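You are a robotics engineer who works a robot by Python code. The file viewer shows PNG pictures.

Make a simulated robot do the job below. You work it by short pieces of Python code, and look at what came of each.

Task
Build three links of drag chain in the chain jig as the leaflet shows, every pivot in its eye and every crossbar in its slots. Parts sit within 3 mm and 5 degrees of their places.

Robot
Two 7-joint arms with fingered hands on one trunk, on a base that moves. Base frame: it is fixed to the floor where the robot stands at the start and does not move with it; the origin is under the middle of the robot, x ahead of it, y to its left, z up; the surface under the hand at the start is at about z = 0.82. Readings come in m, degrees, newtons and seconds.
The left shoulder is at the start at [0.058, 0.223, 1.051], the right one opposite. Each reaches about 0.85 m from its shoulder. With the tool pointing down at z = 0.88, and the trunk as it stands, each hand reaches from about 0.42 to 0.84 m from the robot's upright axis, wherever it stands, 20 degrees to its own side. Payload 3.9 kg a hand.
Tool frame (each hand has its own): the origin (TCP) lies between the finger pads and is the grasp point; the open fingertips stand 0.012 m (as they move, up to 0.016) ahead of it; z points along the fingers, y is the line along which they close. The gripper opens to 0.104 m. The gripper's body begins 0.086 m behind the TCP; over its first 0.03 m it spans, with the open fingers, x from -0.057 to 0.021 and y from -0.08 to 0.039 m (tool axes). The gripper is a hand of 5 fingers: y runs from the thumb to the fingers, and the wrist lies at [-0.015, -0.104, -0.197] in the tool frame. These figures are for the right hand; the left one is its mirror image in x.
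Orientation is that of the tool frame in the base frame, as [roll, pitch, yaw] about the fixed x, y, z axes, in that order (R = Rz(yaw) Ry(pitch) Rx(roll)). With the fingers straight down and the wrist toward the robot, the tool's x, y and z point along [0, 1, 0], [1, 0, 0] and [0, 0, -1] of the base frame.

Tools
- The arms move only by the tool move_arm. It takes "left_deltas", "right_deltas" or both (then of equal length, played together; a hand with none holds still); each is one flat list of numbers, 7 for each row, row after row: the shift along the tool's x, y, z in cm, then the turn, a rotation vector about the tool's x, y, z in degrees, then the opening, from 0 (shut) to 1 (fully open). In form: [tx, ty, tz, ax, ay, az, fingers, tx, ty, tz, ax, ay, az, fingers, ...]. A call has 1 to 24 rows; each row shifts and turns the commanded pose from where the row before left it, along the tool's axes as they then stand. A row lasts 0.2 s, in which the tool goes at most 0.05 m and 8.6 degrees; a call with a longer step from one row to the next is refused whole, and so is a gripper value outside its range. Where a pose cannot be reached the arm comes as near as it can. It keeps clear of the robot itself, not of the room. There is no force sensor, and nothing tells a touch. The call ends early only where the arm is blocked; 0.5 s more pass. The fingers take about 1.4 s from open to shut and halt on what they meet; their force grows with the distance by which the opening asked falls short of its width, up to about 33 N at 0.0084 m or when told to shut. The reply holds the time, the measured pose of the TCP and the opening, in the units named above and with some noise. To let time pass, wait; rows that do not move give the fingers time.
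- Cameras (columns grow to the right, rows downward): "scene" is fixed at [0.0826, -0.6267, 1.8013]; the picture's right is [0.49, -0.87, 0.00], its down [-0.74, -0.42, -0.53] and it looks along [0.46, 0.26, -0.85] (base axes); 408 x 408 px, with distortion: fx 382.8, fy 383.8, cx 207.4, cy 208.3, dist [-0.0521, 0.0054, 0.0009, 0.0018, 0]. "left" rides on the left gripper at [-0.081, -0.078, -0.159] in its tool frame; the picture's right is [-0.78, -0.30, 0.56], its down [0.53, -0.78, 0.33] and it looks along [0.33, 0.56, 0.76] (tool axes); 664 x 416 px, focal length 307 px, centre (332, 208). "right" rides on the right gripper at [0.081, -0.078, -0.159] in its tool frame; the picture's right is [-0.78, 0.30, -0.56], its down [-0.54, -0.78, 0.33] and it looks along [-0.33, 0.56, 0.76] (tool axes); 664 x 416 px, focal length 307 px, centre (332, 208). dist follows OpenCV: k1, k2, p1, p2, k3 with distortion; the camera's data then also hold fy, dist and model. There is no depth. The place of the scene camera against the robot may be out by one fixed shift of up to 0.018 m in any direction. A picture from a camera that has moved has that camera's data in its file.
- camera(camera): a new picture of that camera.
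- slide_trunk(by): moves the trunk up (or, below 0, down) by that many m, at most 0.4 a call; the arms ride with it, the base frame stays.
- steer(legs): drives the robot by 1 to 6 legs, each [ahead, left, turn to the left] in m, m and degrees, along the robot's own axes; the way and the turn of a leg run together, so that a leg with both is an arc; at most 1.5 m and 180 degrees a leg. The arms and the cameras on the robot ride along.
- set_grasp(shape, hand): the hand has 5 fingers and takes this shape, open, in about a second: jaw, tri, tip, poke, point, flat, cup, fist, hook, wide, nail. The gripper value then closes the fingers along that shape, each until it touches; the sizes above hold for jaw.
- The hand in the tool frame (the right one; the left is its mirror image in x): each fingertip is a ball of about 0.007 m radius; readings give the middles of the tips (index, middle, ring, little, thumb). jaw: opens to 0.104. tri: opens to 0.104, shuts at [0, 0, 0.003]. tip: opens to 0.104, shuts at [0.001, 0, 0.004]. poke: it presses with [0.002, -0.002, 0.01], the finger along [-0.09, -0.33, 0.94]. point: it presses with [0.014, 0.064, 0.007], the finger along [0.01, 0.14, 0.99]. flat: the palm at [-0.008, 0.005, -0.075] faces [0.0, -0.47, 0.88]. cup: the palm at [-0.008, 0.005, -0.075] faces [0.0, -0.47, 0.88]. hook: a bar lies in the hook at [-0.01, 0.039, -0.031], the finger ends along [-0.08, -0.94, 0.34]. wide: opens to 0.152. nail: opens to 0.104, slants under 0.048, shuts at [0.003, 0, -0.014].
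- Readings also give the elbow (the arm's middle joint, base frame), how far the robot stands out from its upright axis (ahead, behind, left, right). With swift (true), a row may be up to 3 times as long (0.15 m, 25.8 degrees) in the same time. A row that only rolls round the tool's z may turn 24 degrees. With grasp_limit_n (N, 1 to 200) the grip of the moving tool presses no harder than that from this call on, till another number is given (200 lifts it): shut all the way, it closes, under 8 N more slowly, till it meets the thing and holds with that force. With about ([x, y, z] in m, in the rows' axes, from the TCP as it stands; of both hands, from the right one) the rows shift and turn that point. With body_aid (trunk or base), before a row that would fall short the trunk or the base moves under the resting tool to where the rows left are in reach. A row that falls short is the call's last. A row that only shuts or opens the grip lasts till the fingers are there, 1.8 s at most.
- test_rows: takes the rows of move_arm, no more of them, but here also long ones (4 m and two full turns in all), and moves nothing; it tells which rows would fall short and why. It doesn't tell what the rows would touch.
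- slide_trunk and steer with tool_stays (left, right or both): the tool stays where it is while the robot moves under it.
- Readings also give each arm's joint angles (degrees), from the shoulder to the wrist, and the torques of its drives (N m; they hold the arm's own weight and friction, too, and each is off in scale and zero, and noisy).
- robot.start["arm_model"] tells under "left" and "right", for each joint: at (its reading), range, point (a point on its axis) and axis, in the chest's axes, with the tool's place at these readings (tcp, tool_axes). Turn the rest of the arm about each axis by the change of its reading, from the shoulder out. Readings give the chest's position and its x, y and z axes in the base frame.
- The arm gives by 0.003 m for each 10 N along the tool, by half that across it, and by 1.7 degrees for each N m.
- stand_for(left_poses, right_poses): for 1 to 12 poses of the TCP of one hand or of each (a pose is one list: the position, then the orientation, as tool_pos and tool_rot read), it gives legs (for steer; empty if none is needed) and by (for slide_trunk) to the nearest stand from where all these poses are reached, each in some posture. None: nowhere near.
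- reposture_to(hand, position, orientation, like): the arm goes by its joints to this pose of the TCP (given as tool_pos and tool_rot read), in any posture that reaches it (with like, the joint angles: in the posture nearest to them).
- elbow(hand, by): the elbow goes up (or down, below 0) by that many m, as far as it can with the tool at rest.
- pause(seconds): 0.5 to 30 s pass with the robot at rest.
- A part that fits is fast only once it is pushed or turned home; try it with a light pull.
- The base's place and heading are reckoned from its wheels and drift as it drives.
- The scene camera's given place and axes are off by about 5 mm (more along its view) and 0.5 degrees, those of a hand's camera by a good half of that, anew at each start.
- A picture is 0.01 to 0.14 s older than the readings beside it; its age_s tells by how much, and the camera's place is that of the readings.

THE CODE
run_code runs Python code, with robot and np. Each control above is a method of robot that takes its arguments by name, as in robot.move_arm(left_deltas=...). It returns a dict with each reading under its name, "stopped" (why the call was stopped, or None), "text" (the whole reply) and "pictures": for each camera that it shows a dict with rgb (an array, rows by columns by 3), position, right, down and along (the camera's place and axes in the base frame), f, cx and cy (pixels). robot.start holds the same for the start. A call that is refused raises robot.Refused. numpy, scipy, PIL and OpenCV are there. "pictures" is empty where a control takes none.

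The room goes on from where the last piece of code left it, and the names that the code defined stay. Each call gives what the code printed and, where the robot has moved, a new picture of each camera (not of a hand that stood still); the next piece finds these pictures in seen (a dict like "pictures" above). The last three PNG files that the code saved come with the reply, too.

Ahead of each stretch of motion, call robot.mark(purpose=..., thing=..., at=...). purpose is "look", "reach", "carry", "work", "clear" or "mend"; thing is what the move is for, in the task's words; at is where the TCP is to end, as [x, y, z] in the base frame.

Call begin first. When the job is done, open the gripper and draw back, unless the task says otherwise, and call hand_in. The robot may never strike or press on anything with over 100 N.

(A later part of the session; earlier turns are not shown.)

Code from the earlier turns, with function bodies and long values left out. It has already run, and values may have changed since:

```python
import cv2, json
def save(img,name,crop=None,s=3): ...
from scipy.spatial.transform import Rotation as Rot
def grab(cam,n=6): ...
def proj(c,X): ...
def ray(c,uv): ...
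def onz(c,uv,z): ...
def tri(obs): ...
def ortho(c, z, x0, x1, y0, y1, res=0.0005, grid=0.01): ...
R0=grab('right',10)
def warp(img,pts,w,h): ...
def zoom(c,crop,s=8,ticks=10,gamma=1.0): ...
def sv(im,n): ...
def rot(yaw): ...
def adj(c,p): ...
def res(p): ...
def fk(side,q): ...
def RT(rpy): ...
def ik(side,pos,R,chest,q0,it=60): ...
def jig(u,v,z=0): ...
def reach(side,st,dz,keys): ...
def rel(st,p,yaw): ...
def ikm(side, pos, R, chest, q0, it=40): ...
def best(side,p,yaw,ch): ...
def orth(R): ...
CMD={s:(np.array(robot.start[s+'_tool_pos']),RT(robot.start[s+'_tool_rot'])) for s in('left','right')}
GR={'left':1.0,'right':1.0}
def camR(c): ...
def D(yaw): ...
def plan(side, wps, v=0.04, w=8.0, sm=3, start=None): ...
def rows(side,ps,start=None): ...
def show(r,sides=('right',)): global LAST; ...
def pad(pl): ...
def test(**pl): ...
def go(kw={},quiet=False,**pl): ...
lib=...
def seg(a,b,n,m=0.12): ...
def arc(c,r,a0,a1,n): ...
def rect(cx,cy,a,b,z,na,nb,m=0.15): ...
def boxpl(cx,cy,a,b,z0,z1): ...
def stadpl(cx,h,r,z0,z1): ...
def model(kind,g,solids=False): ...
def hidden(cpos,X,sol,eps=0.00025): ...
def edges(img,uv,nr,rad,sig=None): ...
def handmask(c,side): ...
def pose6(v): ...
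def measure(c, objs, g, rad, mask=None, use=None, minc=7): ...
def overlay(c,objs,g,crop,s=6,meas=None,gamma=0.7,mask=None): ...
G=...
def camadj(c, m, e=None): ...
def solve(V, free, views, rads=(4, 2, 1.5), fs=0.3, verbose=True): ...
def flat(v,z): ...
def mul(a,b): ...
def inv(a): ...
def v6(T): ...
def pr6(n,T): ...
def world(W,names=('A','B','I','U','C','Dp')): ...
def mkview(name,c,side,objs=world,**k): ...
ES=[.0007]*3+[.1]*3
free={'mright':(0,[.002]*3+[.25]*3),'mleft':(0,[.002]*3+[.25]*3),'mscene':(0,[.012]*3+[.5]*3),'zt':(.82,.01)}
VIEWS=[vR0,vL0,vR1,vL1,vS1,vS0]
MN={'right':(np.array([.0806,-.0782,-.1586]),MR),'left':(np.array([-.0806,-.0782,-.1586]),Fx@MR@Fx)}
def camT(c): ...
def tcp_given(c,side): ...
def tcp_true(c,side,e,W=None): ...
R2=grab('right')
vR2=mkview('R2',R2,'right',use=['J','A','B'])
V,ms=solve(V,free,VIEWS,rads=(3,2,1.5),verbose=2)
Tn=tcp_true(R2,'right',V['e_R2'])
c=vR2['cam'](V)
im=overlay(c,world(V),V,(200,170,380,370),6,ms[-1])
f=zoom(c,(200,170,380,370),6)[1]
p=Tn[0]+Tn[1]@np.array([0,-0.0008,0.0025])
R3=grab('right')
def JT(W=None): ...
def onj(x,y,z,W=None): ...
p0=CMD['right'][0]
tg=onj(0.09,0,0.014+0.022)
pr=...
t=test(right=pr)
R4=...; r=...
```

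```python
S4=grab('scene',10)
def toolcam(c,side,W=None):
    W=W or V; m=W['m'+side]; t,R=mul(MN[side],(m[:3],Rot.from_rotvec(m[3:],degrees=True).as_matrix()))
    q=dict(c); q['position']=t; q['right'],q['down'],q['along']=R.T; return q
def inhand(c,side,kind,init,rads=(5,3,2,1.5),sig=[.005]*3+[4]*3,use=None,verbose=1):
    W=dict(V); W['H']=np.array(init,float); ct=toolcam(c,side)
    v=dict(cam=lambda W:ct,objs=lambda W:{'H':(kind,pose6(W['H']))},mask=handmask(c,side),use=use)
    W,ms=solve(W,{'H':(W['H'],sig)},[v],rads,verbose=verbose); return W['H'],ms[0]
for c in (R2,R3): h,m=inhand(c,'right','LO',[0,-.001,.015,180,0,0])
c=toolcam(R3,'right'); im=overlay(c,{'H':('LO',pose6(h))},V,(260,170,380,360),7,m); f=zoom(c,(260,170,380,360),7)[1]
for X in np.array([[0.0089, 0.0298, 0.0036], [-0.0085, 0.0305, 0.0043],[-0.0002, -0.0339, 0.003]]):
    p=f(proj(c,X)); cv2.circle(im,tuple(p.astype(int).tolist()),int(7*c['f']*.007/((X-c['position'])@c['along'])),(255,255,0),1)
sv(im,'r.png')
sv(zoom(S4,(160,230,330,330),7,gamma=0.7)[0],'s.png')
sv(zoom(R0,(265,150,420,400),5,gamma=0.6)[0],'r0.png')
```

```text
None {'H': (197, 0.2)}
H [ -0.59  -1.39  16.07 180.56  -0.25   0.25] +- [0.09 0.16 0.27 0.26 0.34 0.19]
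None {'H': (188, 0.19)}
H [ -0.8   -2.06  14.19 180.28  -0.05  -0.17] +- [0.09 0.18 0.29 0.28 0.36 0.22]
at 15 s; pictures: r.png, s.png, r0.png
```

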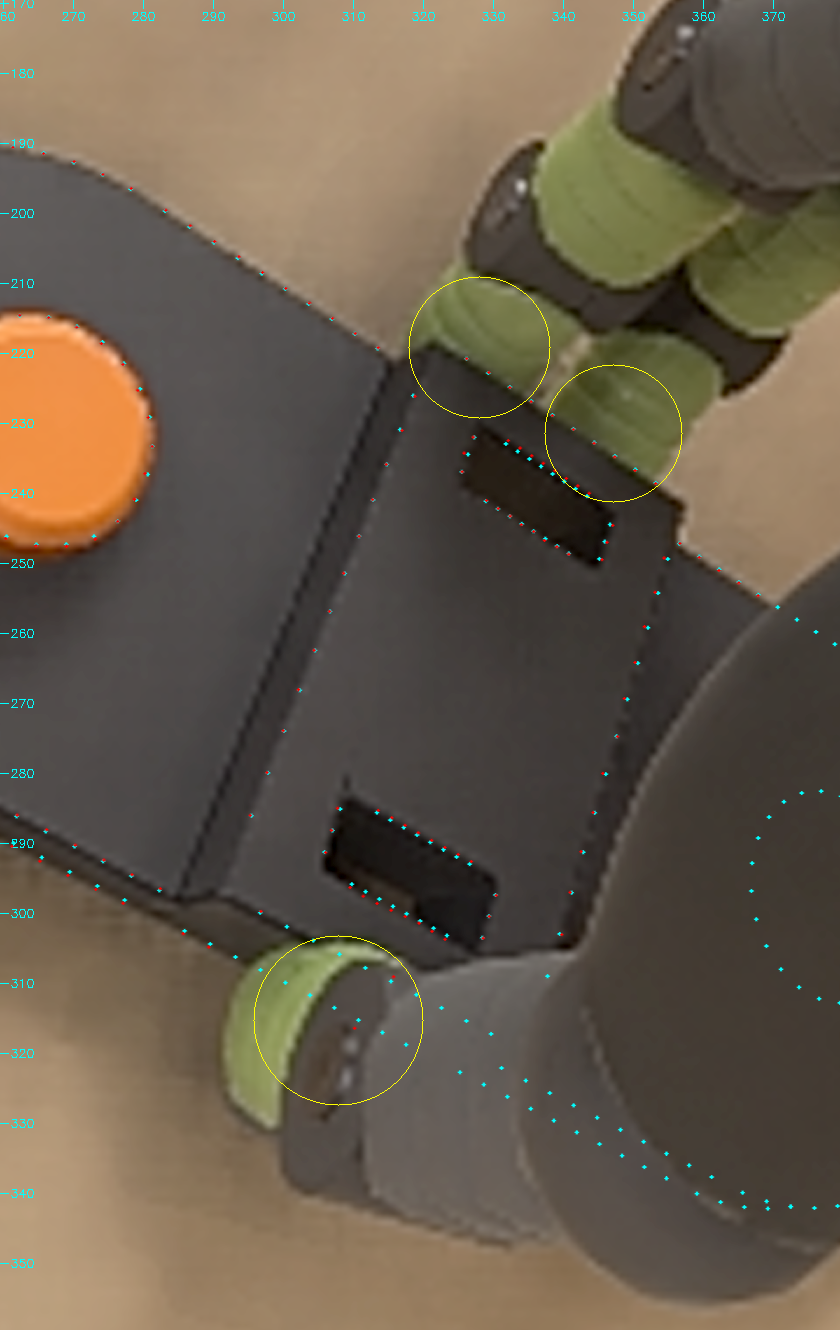

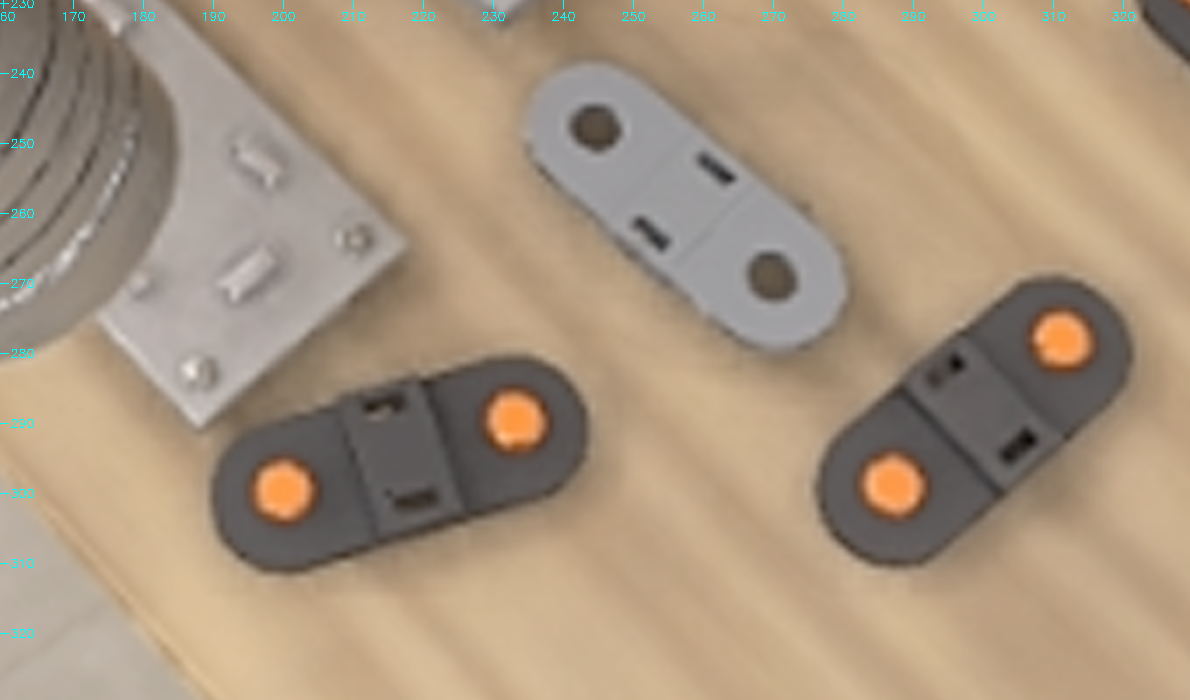

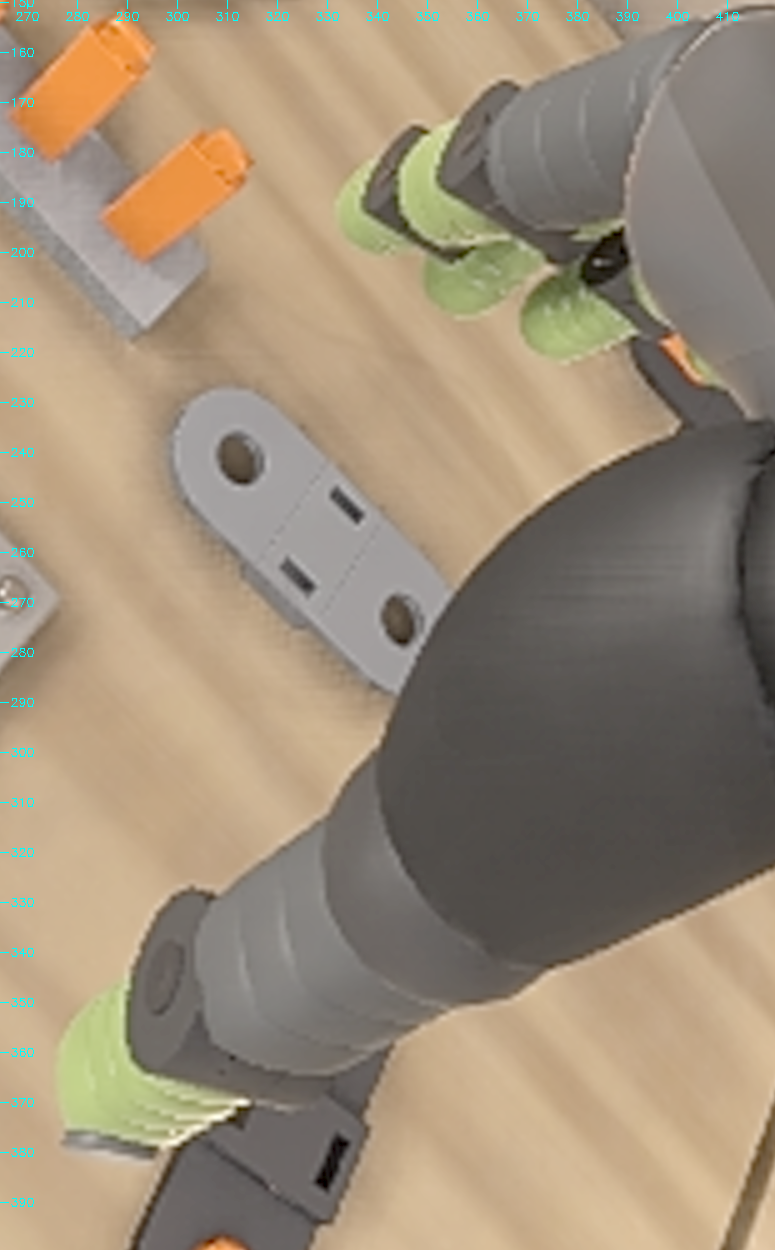

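```python
c=toolcam(R3,'right')
def onx(c,uv,x):
    d=ray(c,uv); return c['position']+d*(x-c['position'][0])/d[0]
for n,uv,xs in [('index DIP',(333.5,200),(.014,.016,.018)),('index PIP',(355,177),(.014,.016,.018)),('thumb IP',(308.5,322),(.007,.009,.011))]:
    print(n,[np.round(1000*onx(c,uv,x),1) for x in xs])
Sa=camadj(S4,V['mscene']); a,b=onz(Sa,(199.8,299.5),.83),onz(Sa,(233.1,289.3),.83); print(a,b,np.linalg.norm(a-b))
A0=V['A'].copy(); W=dict(V); W['A']=np.r_[((a+b)/2)[:2],np.degrees(np.arctan2(*(b-a)[1::-1]))]
W,m=solve(W,{n:(W[n],[.01,.01,5]) for n in('A','I','B')},[mkview('S4',S4,'scene',use=['A','I','B'])],rads=(3,2,1.5))
A1=W['A']; print(V['I'],V['B'])
# closer look at the guides
vR4=mkview('R4',R4,'right',use=['J'],objs=lambda W:world(W,()))
sv(overlay(vR4['cam'](V),world(V,()),V,(170,180,300,320),9,gamma=0.8),'r.png')
```

```text
index DIP [array([14. , 39.3, -5.1]), array([16. , 35.8, -9.7]), array([ 18. ,  32.2, -14.3])]
index PIP [array([ 14. ,  49.7, -24.4]), array([ 16. ,  45.8, -28.5]), array([ 18. ,  42. , -32.5])]
thumb IP [array([  7. , -41.7, -14.6]), array([  9. , -42.7, -18.5]), array([ 11. , -43.8, -22.4])]
[ 0.35440334 -0.46958848  0.83      ] [ 0.42134968 -0.53093458  0.83      ] 0.09080283938877122
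S4 {'A': (295, 0.12), 'B': (296, 0.13), 'I': (271, 0.11)}
A [ 387.75 -500.88  -42.9 ] +- [0.15 0.15 0.23]
I [ 531.15 -546.43   75.59] +- [0.15 0.2  0.26]
B [ 510.61 -680.67  -21.37] +- [0.18 0.13 0.21]
[ 0.5311876  -0.54633219 75.66186774] [  0.51068376  -0.68095299 -21.35035701]
at 15 s; pictures: r.png
```

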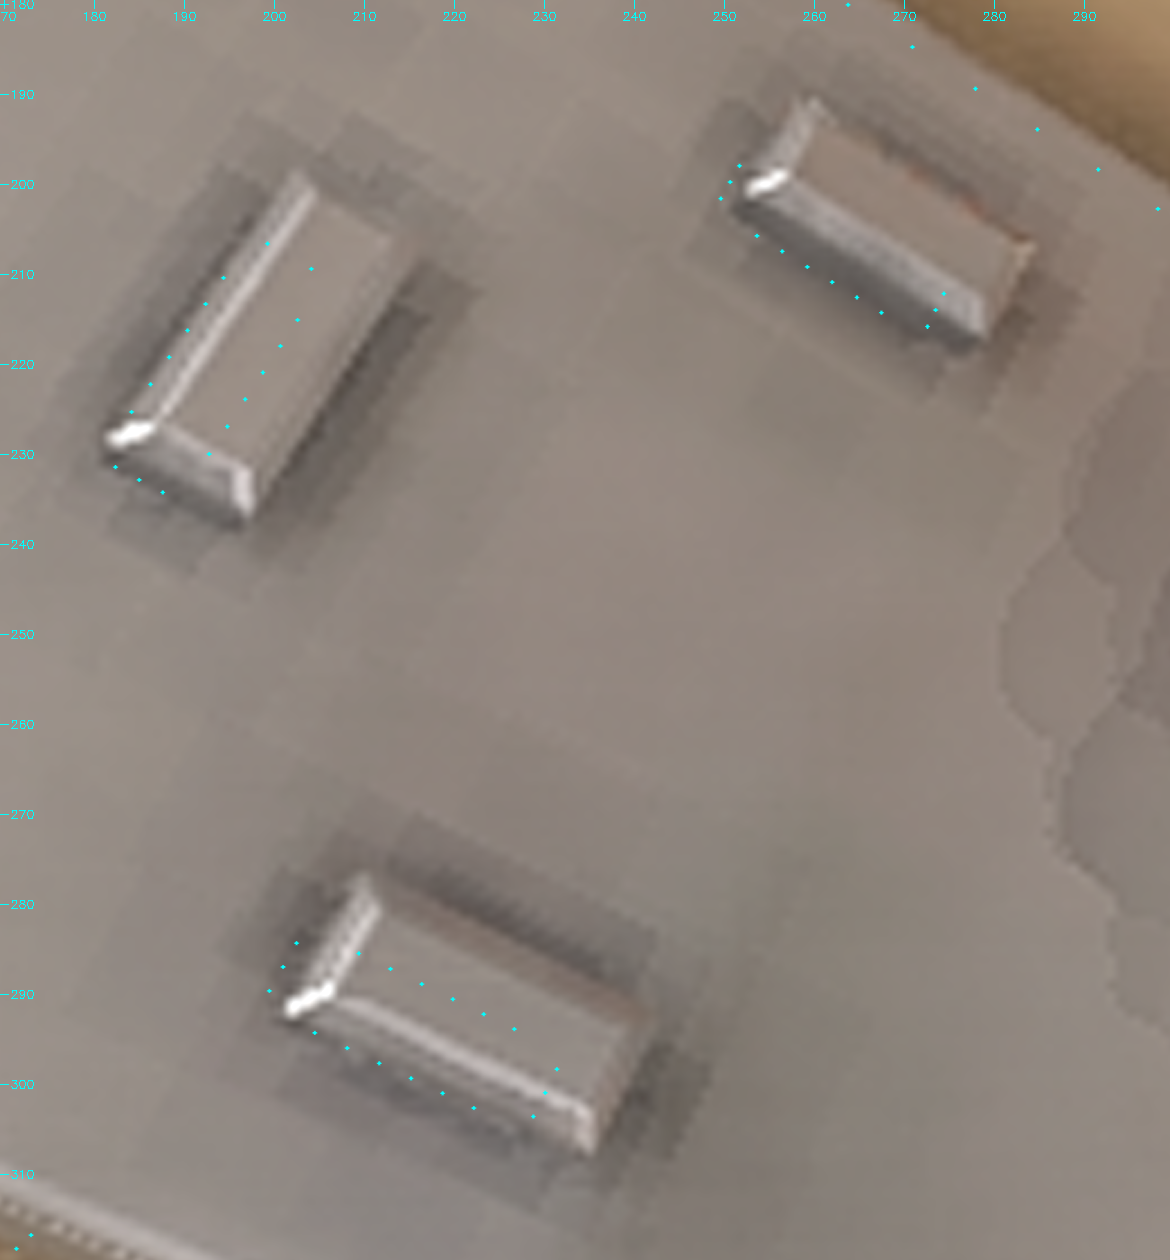

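```python
lib=lib.replace("add('guide',rect(cx,cy,a,b,0,6 if a>b else 3,3 if a>b else 6,0.2)); S.append(boxpl(cx,cy,a-.001,b-.001,0,g['gh']))",
"add('guide',rect(cx,cy,a,b,g['gh']-g['gc'],8 if a>b else 4,4 if a>b else 8,0.2)); add('gtop',rect(cx,cy,a-g['gc'],b-g['gc'],g['gh'],8 if a>b else 3,3 if a>b else 8,0.2)); S.append(boxpl(cx,cy,a,b,0,g['gh']-g['gc'])); S.append(boxpl(cx,cy,a-g['gc'],b-g['gc'],0,g['gh']))")
exec(lib); G['gc']=.002
V.update(gc=.002,ga=.011,gb=.005,gh=.005)
for k in('gc','ga','gb','gh'): free[k]=(V[k],.001)
free['e_R4']=(0,ES); VIEWS.append(vR4)
V,ms=solve(V,free,VIEWS,rads=(3,2,1.5,1.2),verbose=2)
sv(overlay(vR4['cam'](V),world(V,()),V,(170,180,300,320),9,gamma=0.8),'r.png')
sv(overlay(vR4['cam'](V),world(V,()),V,(70,120,460,416),3,ms[-1],gamma=0.8),'r2.png')
pr6('true',tcp_true(R4,'right',V['e_R4']))
```

```text
R0 {'A': (146, 0.18), 'I': (249, 0.13), 'C': (264, 0.13), 'J': (644, 0.17)}
L0 {'U': (184, 0.12), 'C': (173, 0.18), 'J': (327, 0.32)}
R1 {'A': (237, 0.16), 'B': (112, 0.13), 'J': (634, 0.15)}
L1 {'U': (264, 0.17), 'J': (395, 0.11)}
S1 {'I': (271, 0.11), 'U': (295, 0.12), 'C': (264, 0.11), 'Dp': (264, 0.09), 'J': (660, 0.15)}
S0 {'A': (296, 0.15), 'B': (296, 0.14)}
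R2 {'A': (198, 0.2), 'B': (46, 0.14), 'J': (595, 0.17)}
R4 {'J': (277, 0.23)}
mright [-0.43  0.67 -2.07  0.1   0.07  0.25] +- [0.95 0.85 1.14 0.08 0.07 0.09]
mleft [ 0.43  0.36  0.35 -0.18 -0.06  0.21] +- [1.12 0.89 1.24 0.1  0.1  0.1 ]
mscene [11.41  6.74 12.63 -0.21  0.13 -0.54] +- [1.46 1.72 1.4  0.08 0.08 0.08]
zt [818.59] +- [1.46]
e_R0 [ 0.94  0.09 -0.41  0.01  0.07 -0.02] +- [0.51 0.53 0.44 0.06 0.07 0.05]
e_L0 [-0.24 -0.27 -0.33  0.05 -0.03  0.  ] +- [0.61 0.62 0.54 0.08 0.08 0.07]
e_R1 [-0.32  0.15  0.45 -0.01  0.01  0.02] +- [0.47 0.47 0.42 0.06 0.06 0.06]
e_L1 [ 0.3   0.32  0.37 -0.07  0.02  0.03] +- [0.63 0.62 0.55 0.08 0.08 0.07]
J [ 470.9  -255.3    72.61] +- [0.54 0.5  0.1 ]
A [ 342.44 -604.56  -10.05] +- [0.61 0.6  0.12]
B [ 509.96 -680.44  -21.48] +- [0.71 0.52 0.17]
I [ 530.49 -546.26   75.5 ] +- [0.57 0.51 0.18]
U [634.86 140.36 -11.81] +- [0.99 0.61 0.15]
C [ 766.97 -399.47  -38.42] +- [0.6  0.62 0.16]
Dp [ 707.1  -735.82   73.3 ] +- [0.84 0.66 0.3 ]
r [27.81] +- [0.04]
b [15.64] +- [0.07]
tb [13.84] +- [0.14]
tw [6.9] +- [0.13]
sv [18.99] +- [0.05]
sa [8.34] +- [0.09]
sb [3.24] +- [0.05]
pz [12.] +- [0.15]
pr [9.95] +- [0.05]
er [10.] +- [0.09]
ja [199.66] +- [0.12]
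jb [54.04] +- [0.05]
jt [10.16] +- [0.21]
gv [33.63] +- [0.04]
gu [169.18] +- [0.1]
ga [10.8] +- [0.05]
gb [4.13] +- [0.03]
ta [23.55] +- [0.31]
tv [8.41] +- [0.13]
e_R2 [ 0.62 -0.43 -1.04  0.03  0.02  0.08] +- [0.47 0.47 0.42 0.06 0.06 0.06]
gc [0.] +- [0.04]
gh [5.35] +- [0.1]
e_R4 [-1.29  0.27  0.75 -0.01 -0.09 -0.04] +- [0.53 0.54 0.47 0.08 0.08 0.06]
true [ 501.26 -170.27  863.47 -179.96    0.29   72.52]
at 15 s; pictures: r.png, r2.png
```

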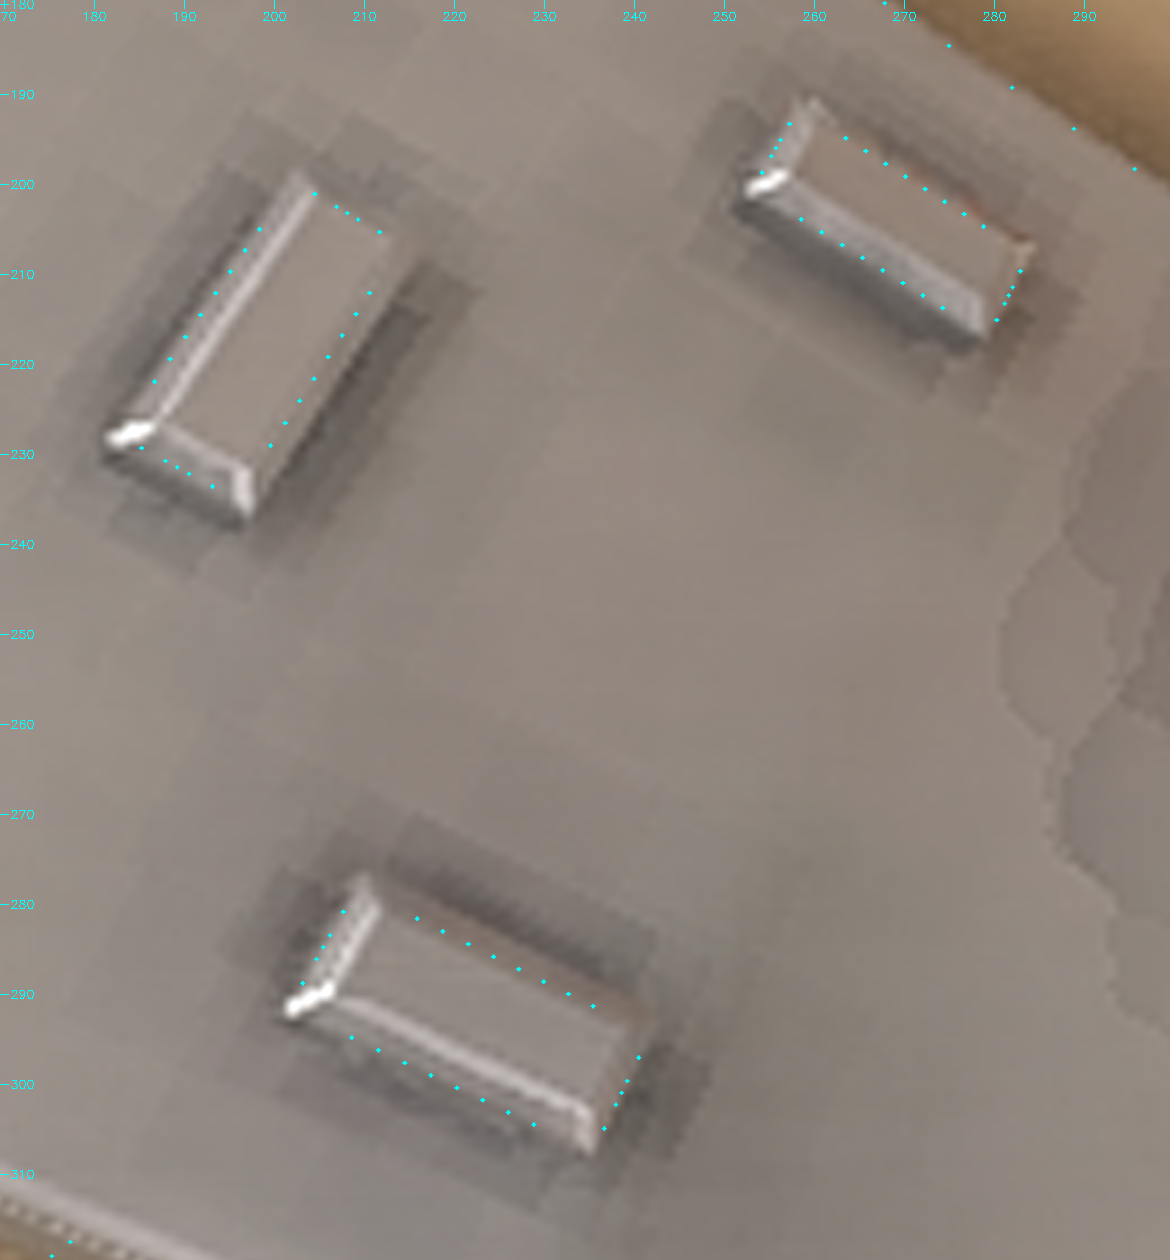

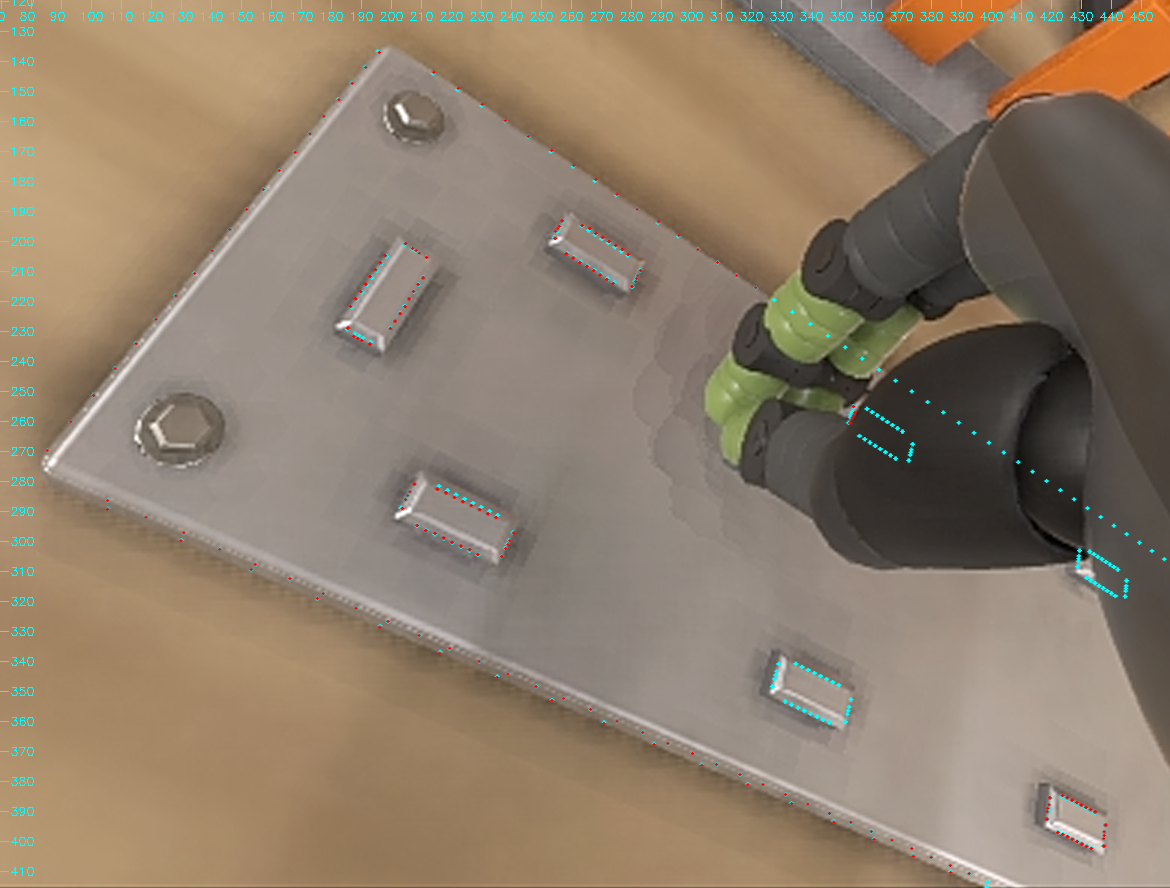

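```python
V.update(gc=.002,ga=.012,gb=.005,gh=.005,jt=.010)
for k in('gc','ga','gb','jt'): free.pop(k)
V,ms=solve(V,free,VIEWS,rads=(1.5,1.2),verbose=0); print({k:np.round(V[k],4) for k in('zt','gh','gv','gu','J','mright','tb','tw')})
W=dict(V); W['A']=A1.copy(); W,m=solve(W,{'A':(A1,[.01,.01,5])},[mkview('S4',S4,'scene',use=['A'])],rads=(2,1.5)); A1=W['A']
CMD['right']=tcp_true(R4,'right',V['e_R4']); p0=CMD['right'][0]; GR['right']=0.0
tg=np.array([A1[0],A1[1],0.837]); y=A1[2]+180
pr=plan('right',[(p0+[-0.01,-0.04,0.025],D(80),0.2),(tg+[0.005,0.01,0.05],D(y-3),0.7),(tg+[0,0,0.025],D(y),0.7,0.02),(tg,D(y),0.7,0.015)],v=0.035,w=7.5)
t=test(right=pr)
if 'every row' in t['text']:
    robot.mark(purpose='mend',thing='dropped lower outer plate',at=[A1[0],A1[1],0.831])
    r=go(right=pr); R5=grab('right'); pr6('given',tcp_given(R5,'right'))
    h,m=inhand(R5,'right','LO',[0,0,.019,180,0,0],rads=(8,5,3,2,1.5))
    sv(overlay(toolcam(R5,'right'),{'H':('LO',pose6(h))},V,(190,150,400,380),5,m),'r.png')
```

```text
{'zt': np.float64(0.8186), 'gh': np.float64(0.0045), 'gv': np.float64(0.0333), 'gu': np.float64(0.1688), 'J': array([ 0.471 , -0.2555, 72.5895]), 'mright': array([-0.0005,  0.0004, -0.0018,  0.084 ,  0.1014,  0.2228]), 'tb': np.float64(0.0139), 'tw': np.float64(0.0069)}
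S4 {'A': (295, 0.12)}
A [ 387.7  -500.34  -43.  ] +- [0.15 0.15 0.23]
15 rows: every row is in reach
right fingertips at the last pose, as now bent (base frame): [[0.384, -0.49, 0.83], [0.394, -0.502, 0.831], [0.402, -0.519, 0.899], [0.409, -0.529, 0.904], [0.385, -0.499, 0.832]]
t 18.7 stopped None
right [0.3874, -0.499, 0.834] [179.6, 0.1, 136.8] err mm [-0.3  1.3 -3. ] deg [ 0.2 -0.3 -0.2] gap 0.072
  q [-22.7, 74.1, 43.8, 96.4, 106.8, -77.6, -51.8] tq [5.54, 14.13, 7.1, 0.94, 0.64, 0.52, 0.1]
  tips [[0.0089, 0.0426, 0.0035], [-0.0084, 0.0433, 0.0046], [-0.0251, -0.006, -0.0561], [-0.0365, -0.0085, -0.0618], [0.0001, -0.0453, 0.003]]
given [ 387.16 -500.22  834.06  179.58   -0.01  136.85]
None {'H': (199, 0.21)}
H [ -0.28   0.3   16.41 180.59  -0.43  -0.12] +- [0.09 0.17 0.27 0.27 0.35 0.2 ]
at 19 s; pictures: scene, right, r.png
```

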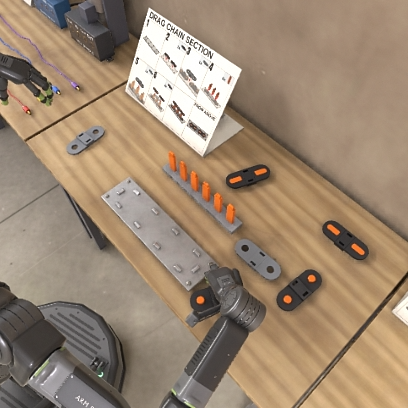

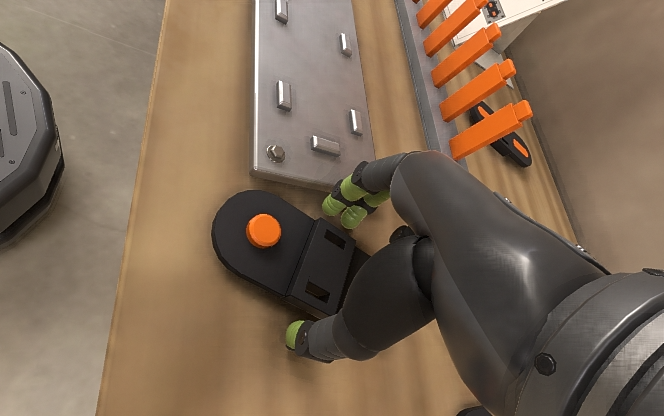

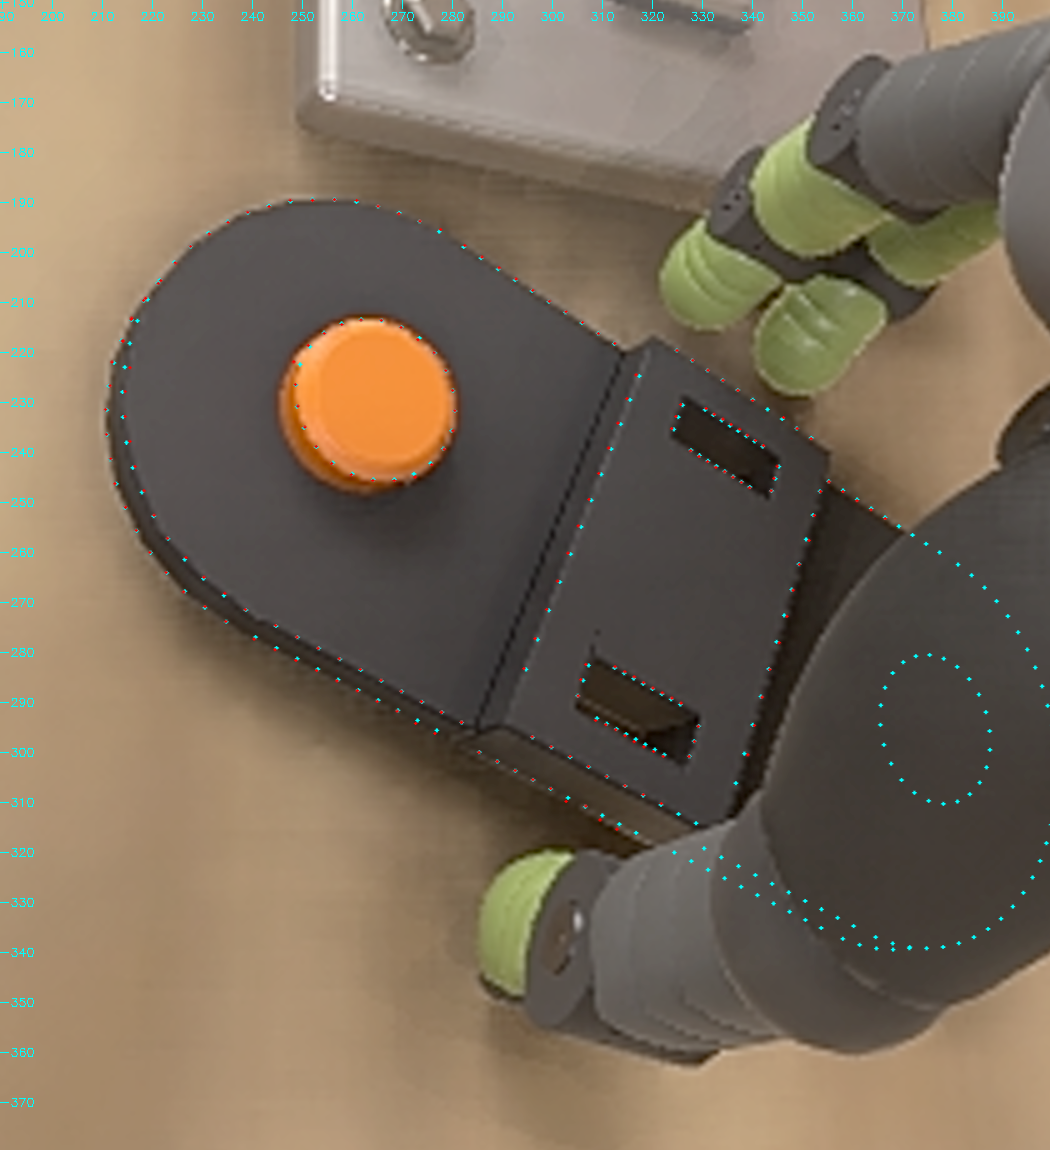

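```python
def rel_move(side,d,g=None,rv=(0,0,0),n=1):
    p,R=CMD[side]; g=GR[side] if g is None else g
    return [(p+R@np.array(d)*(k+1)/n,R@Rot.from_rotvec(np.array(rv)*(k+1)/n,degrees=True).as_matrix(),g) for k in range(n)]
CMD['right']=tcp_given(R5,'right')
a=rel_move('right',[0,0.001,0.0055],0.64,n=2)
r=go(right=a+[(a[-1][0],a[-1][1],0)],kw=dict(grasp_limit_n=8))
R6=grab('right'); pr6('given',tcp_given(R6,'right'))
h,m=inhand(R6,'right','LO',[0,-.001,.012,180,0,0])
sv(overlay(toolcam(R6,'right'),{'H':('LO',pose6(h))},V,(190,150,400,380),5,m),'r.png')
```

```text
t 20.0 stopped None
right [0.3886, -0.4984, 0.8318] [179.5, 0.2, 136.7] err mm [0.7 1.1 3.2] deg [-0.1 -0.2 -0.1] gap 0.0572
  q [-22.7, 74.1, 43.2, 96.5, 106.6, -77.0, -52.0] tq [3.1, 12.29, 5.05, 0.4, 0.2, 0.22, 0.01]
  tips [[0.0095, 0.0356, 0.0045], [-0.0081, 0.0321, 0.0035], [-0.0247, -0.0073, -0.0553], [-0.0365, -0.0085, -0.0618], [0.0001, -0.0386, 0.0034]]
given [ 387.15 -497.56  832.29  179.5     0.21  136.91]
None {'H': (186, 0.2)}
H [ -0.32  -2.65  14.02 180.37  -0.15   0.51] +- [0.09 0.18 0.28 0.28 0.36 0.2 ]
at 20 s; pictures: scene, right, r.png
```

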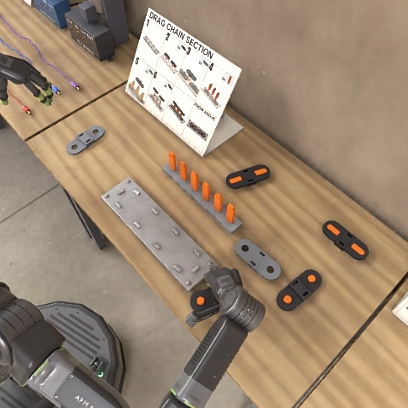

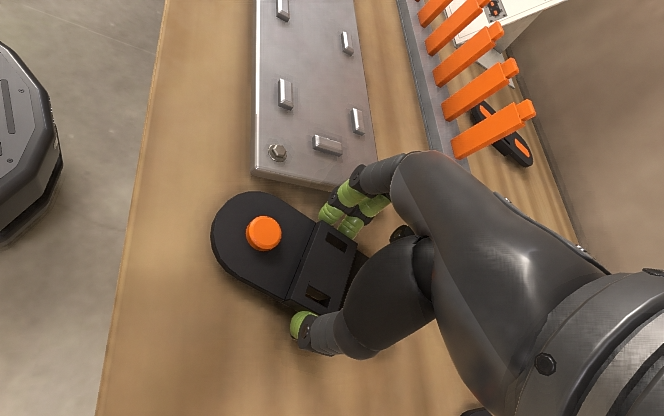

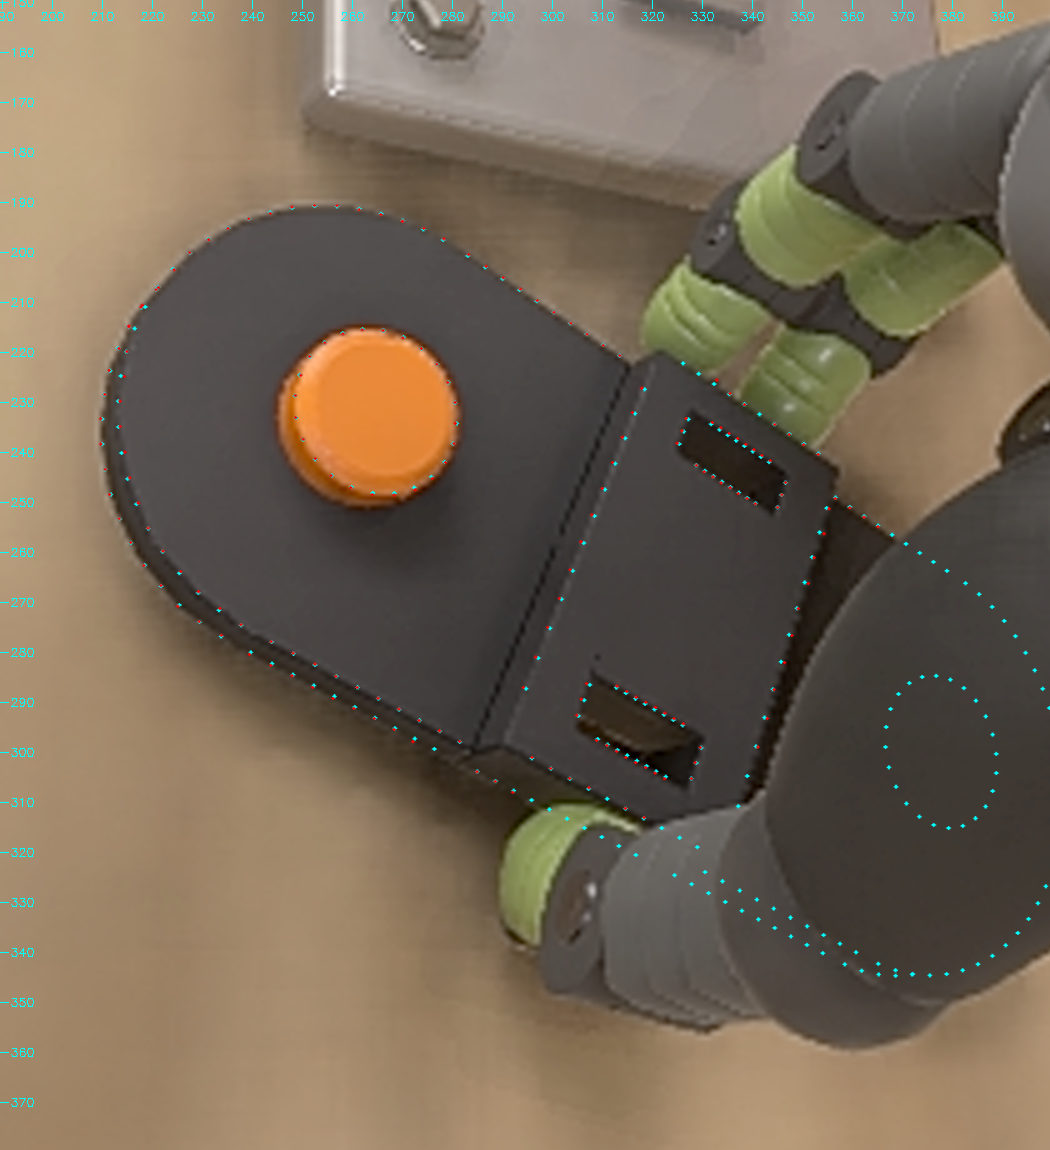

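```python
a=rel_move('right',[0,0,-0.0025],0); p,R=a[-1][:2]
a+=[(p,R,0)]*2+[(p+[0,0,dz],R,0) for dz in(.004,.010,.016)]
r=go(right=a)
R7=grab('right'); pr6('given',tcp_given(R7,'right'))
h,m=inhand(R7,'right','LO',h)
sv(overlay(toolcam(R7,'right'),{'H':('LO',pose6(h))},V,(190,150,400,380),5,m),'r.png')
```

```text
t 21.8 stopped None
right [0.3866, -0.4974, 0.8482] [179.4, -0.1, 136.8] err mm [-1.3  2.1  1.1] deg [ 0.2 -0.1 -0. ] gap 0.0507
  q [-23.3, 74.8, 45.6, 96.7, 107.4, -78.6, -50.8] tq [5.52, 14.22, 7.69, 0.9, 0.66, 0.42, 0.11]
  tips [[0.0084, 0.0294, 0.0045], [-0.0091, 0.0306, 0.0044], [-0.0254, -0.006, -0.0642], [-0.0355, -0.0073, -0.0693], [0.0003, -0.0361, 0.0031]]
given [ 387.95 -498.54  848.59  179.43    0.14  136.87]
None {'H': (181, 0.23)}
H [ -0.4   -2.66  14.02 180.3    0.32   1.33] +- [0.1  0.17 0.27 0.3  0.36 0.21]
at 22 s; pictures: scene, right, r.png
```

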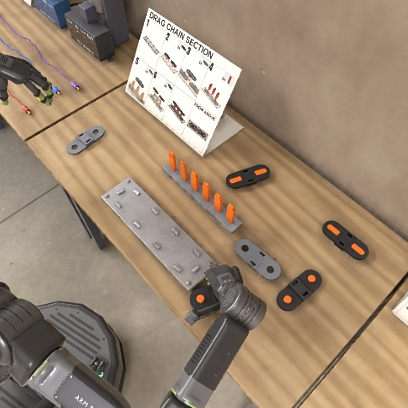

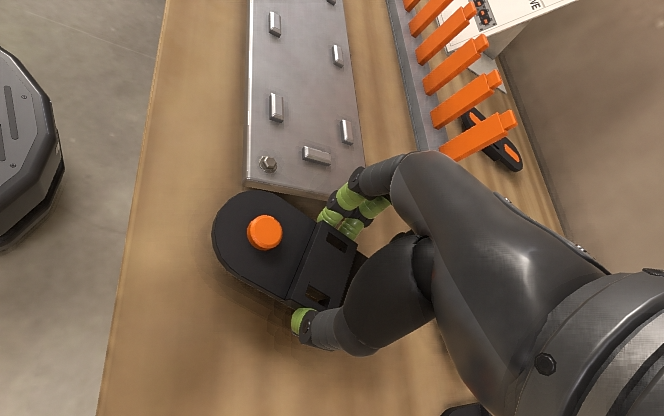

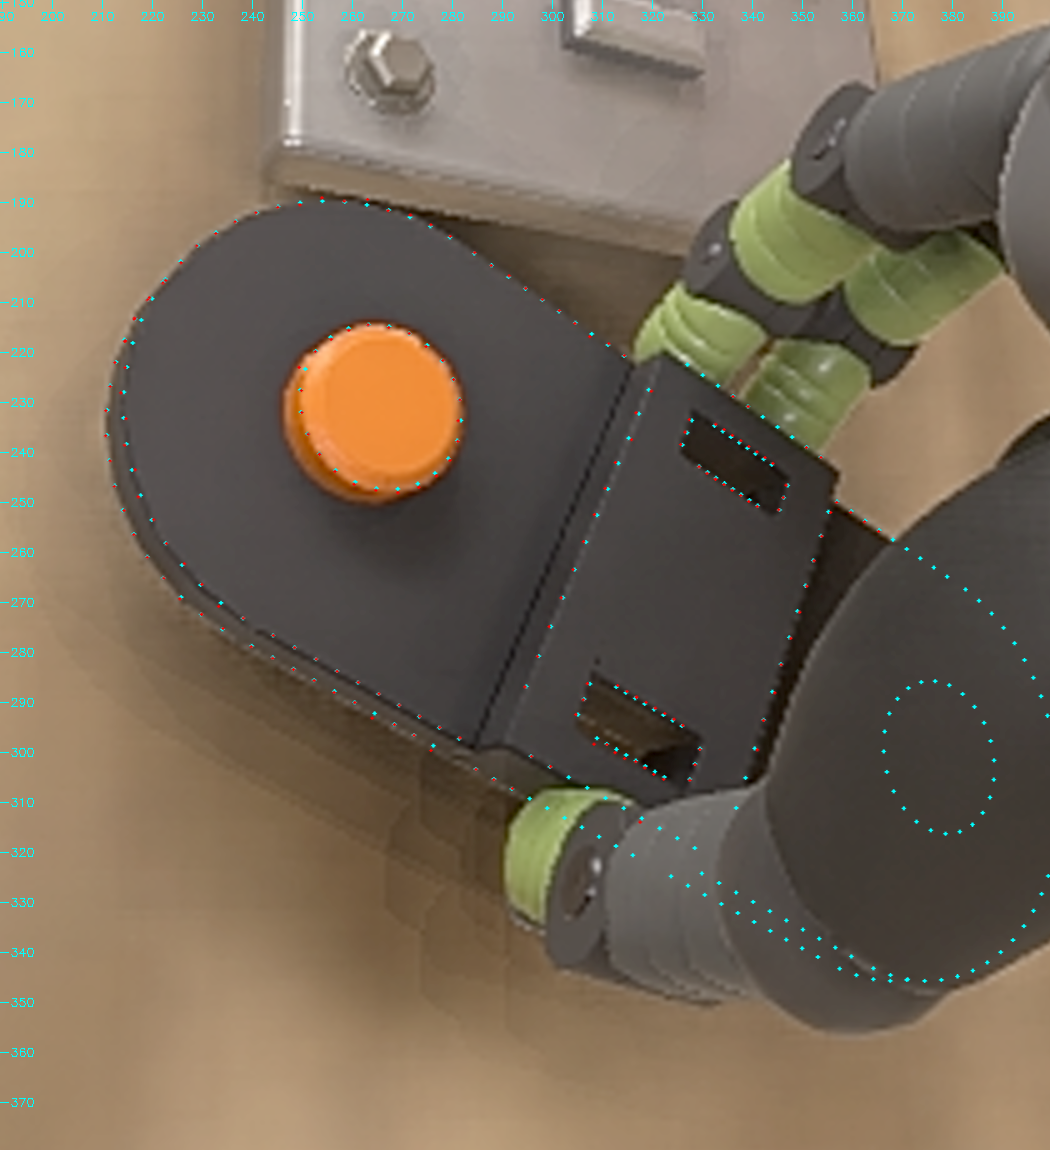

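```python
CMD['right']=tcp_given(R7,'right'); p0=CMD['right'][0]
tg=onj(0.09,0,0.030)
mid=(p0+tg)/2; mid[2]=0.862
robot.mark(purpose='carry',thing='lower outer plate',at=onj(0.09,0,0.013).tolist())
pr=plan('right',[(p0+[0.003,0.008,0.013],D(135),0,0.012),(mid,D(102),0)],v=0.025,w=5)
r=go(right=pr)
R8=grab('right'); pr6('given',tcp_given(R8,'right'))
h,m=inhand(R8,'right','LO',h)
sv(overlay(toolcam(R8,'right'),{'H':('LO',pose6(h))},V,(190,150,400,380),5,m),'r.png')
```

```text
t 24.3 stopped None
right [0.4422, -0.3333, 0.8594] [-179.9, -0.1, 102.2] err mm [-0.7  0.8 -2.6] deg [0.1 0.1 0.2] gap 0.0505
  q [-27.6, 95.7, 37.0, 126.6, 73.4, -54.9, 34.7] tq [8.31, 9.92, 7.45, -1.29, -0.21, 0.76, 0.04]
  tips [[0.0084, 0.0294, 0.0045], [-0.0091, 0.0306, 0.0044], [-0.0244, -0.0039, -0.0664], [-0.0369, -0.0047, -0.0702], [-0.0015, -0.0366, 0.0029]]
given [ 441.61 -332.61  860.43 -179.8    -0.    102.17]
None {'H': (176, 0.22)}
H [ -0.66  -2.85  13.95 179.43   1.12   0.54] +- [0.1  0.17 0.28 0.31 0.37 0.22]
at 24 s; pictures: scene, right, r.png
```

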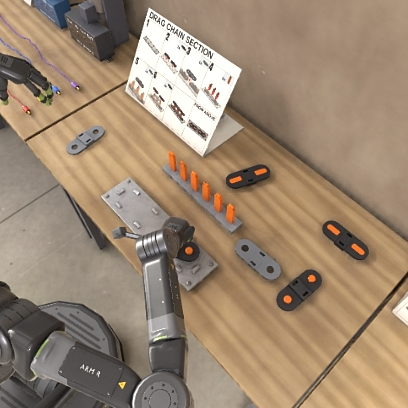

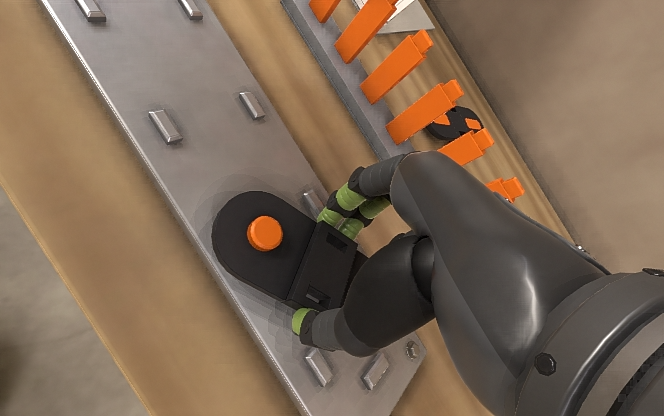

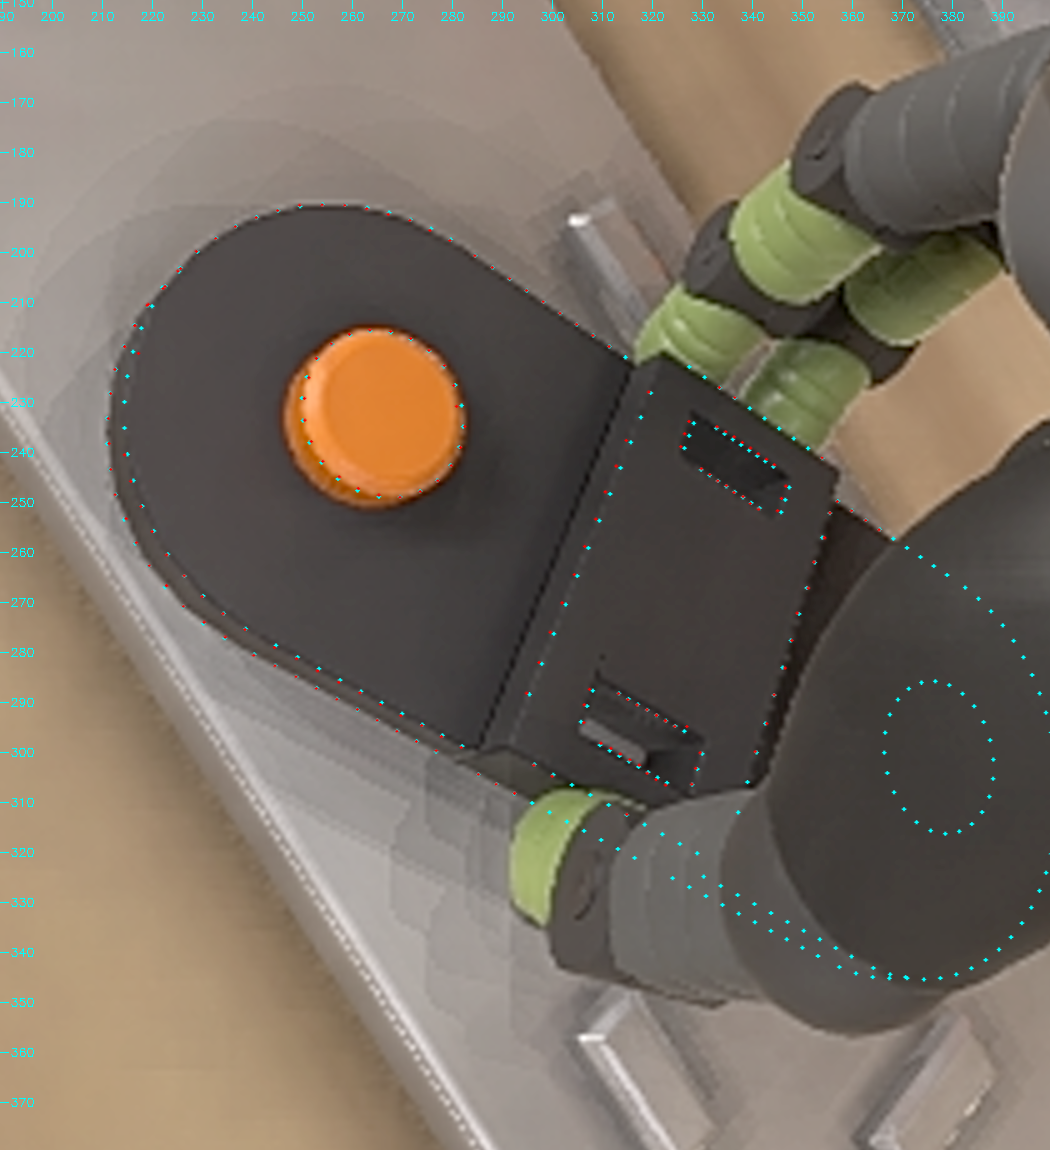

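```python
SCN={}   # parts that sit in the jig: name -> (kind, pose in the jig's frame)
def jobjs(W):
    J=JT(W); o={'J':('J',J)}; o.update({n:(k,mul(J,pose6(p))) for n,(k,p) in SCN.items()}); return o
def look(side,kind=None,h0=None,use=None,rads=(5,3,2,1.5),es=[.001]*3+[.15]*3,hs=[.003]*3+[3]*3,n=6,c=None,extra=None,freex={},verbose=1,crop=(90,110,420,400),s=4,mask=None):
    c=c or grab(side,n); W=dict(V); W['e']=np.zeros(6); fr={'e':(0,es)}
    for k,(v_,sg) in freex.items(): W[k]=np.array(v_,float); fr[k]=(W[k],sg)
    if kind: W['H']=np.array(h0,float); fr['H']=(W['H'],hs)
    def objs(W):
        o=jobjs(W)
        if extra: o.update(extra(W))
        if kind: o['H']=(kind,mul(tcp_true(c,side,W['e'],W),pose6(W['H'])))
        return o
    v=dict(cam=lambda W:camadj(c,W['m'+side],W['e']),objs=objs,mask=handmask(c,side) if mask is None else mask,use=use)
    W,ms=solve(W,fr,[v],rads,verbose=verbose); Tt=tcp_true(c,side,W['e'],W)
    if verbose: pr6('tcp',Tt)
    if kind and verbose: pr6('held in jig',mul(inv(JT()),mul(Tt,pose6(W['H']))))
    if side=='left': crop=(664-crop[2],crop[1],664-crop[0],crop[3])
    sv(overlay(v['cam'](W),objs(W),W,crop,s,ms[0]),side[0]+'.png'); CMD[side]=Tt
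    return dict(c=c,W=W,T=Tt,H=W.get('H'),cam=v['cam'](W),ms=ms[0],objs=objs(W))
def tcp_for(p6,h): return mul(mul(JT(),pose6(p6)),inv(pose6(h)))
k8=look('right','LO',h,c=R8)
h=np.r_[k8['H'][:3],180,0.3,k8['H'][5]]
t_,R_=tcp_for([0.09,0,0.012,0,0,0],h)
r=go(right=plan('right',[(t_+[-0.003,-0.01,0.005],R_,0),(t_,R_,0,0.012)],v=0.025,w=5))
k9=look('right','LO',h)
```

```text
None {'J': (320, 0.42), 'H': (175, 0.23)}
e [-0.39 -0.87  2.22 -0.21 -0.19  0.02] +- [0.42 0.35 0.13 0.07 0.1  0.03]
H [ -0.66  -2.84  13.96 179.45   1.13   0.53] +- [0.1  0.17 0.28 0.31 0.37 0.22]
tcp [ 442.51 -332.2   858.32 -179.54   -0.1   102.11]
held in jig [-83.76   6.5   15.74  -0.1   -1.23  28.98]
t 27.4 stopped None
right [0.4999, -0.1718, 0.8567] [179.7, 0.1, 73.3] err mm [-1.  -2.1  2.1] deg [ 0.1 -0.3  0.2] gap 0.0505
  q [-47.1, 143.1, 51.3, 121.8, 64.3, -68.0, 106.5] tq [14.49, 2.12, 6.11, -2.28, -0.73, -0.19, 0.04]
  tips [[0.0084, 0.0294, 0.0045], [-0.0091, 0.0306, 0.0044], [-0.0244, -0.0039, -0.0664], [-0.0369, -0.0047, -0.0702], [-0.0015, -0.0366, 0.0029]]
None {'J': (225, 0.21), 'H': (172, 0.22)}
e [ 1.04 -0.03 -1.3  -0.04 -0.06  0.09] +- [0.42 0.33 0.17 0.08 0.1  0.04]
H [ -0.78  -3.01  13.68 179.86   1.3    0.53] +- [0.1  0.17 0.28 0.32 0.34 0.21]
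tcp [ 499.44 -170.38  858.44  179.68    0.02   73.33]
held in jig [88.87  1.26 16.11 -0.47 -1.28  0.22]
at 27 s; pictures: scene, right, r.png
```

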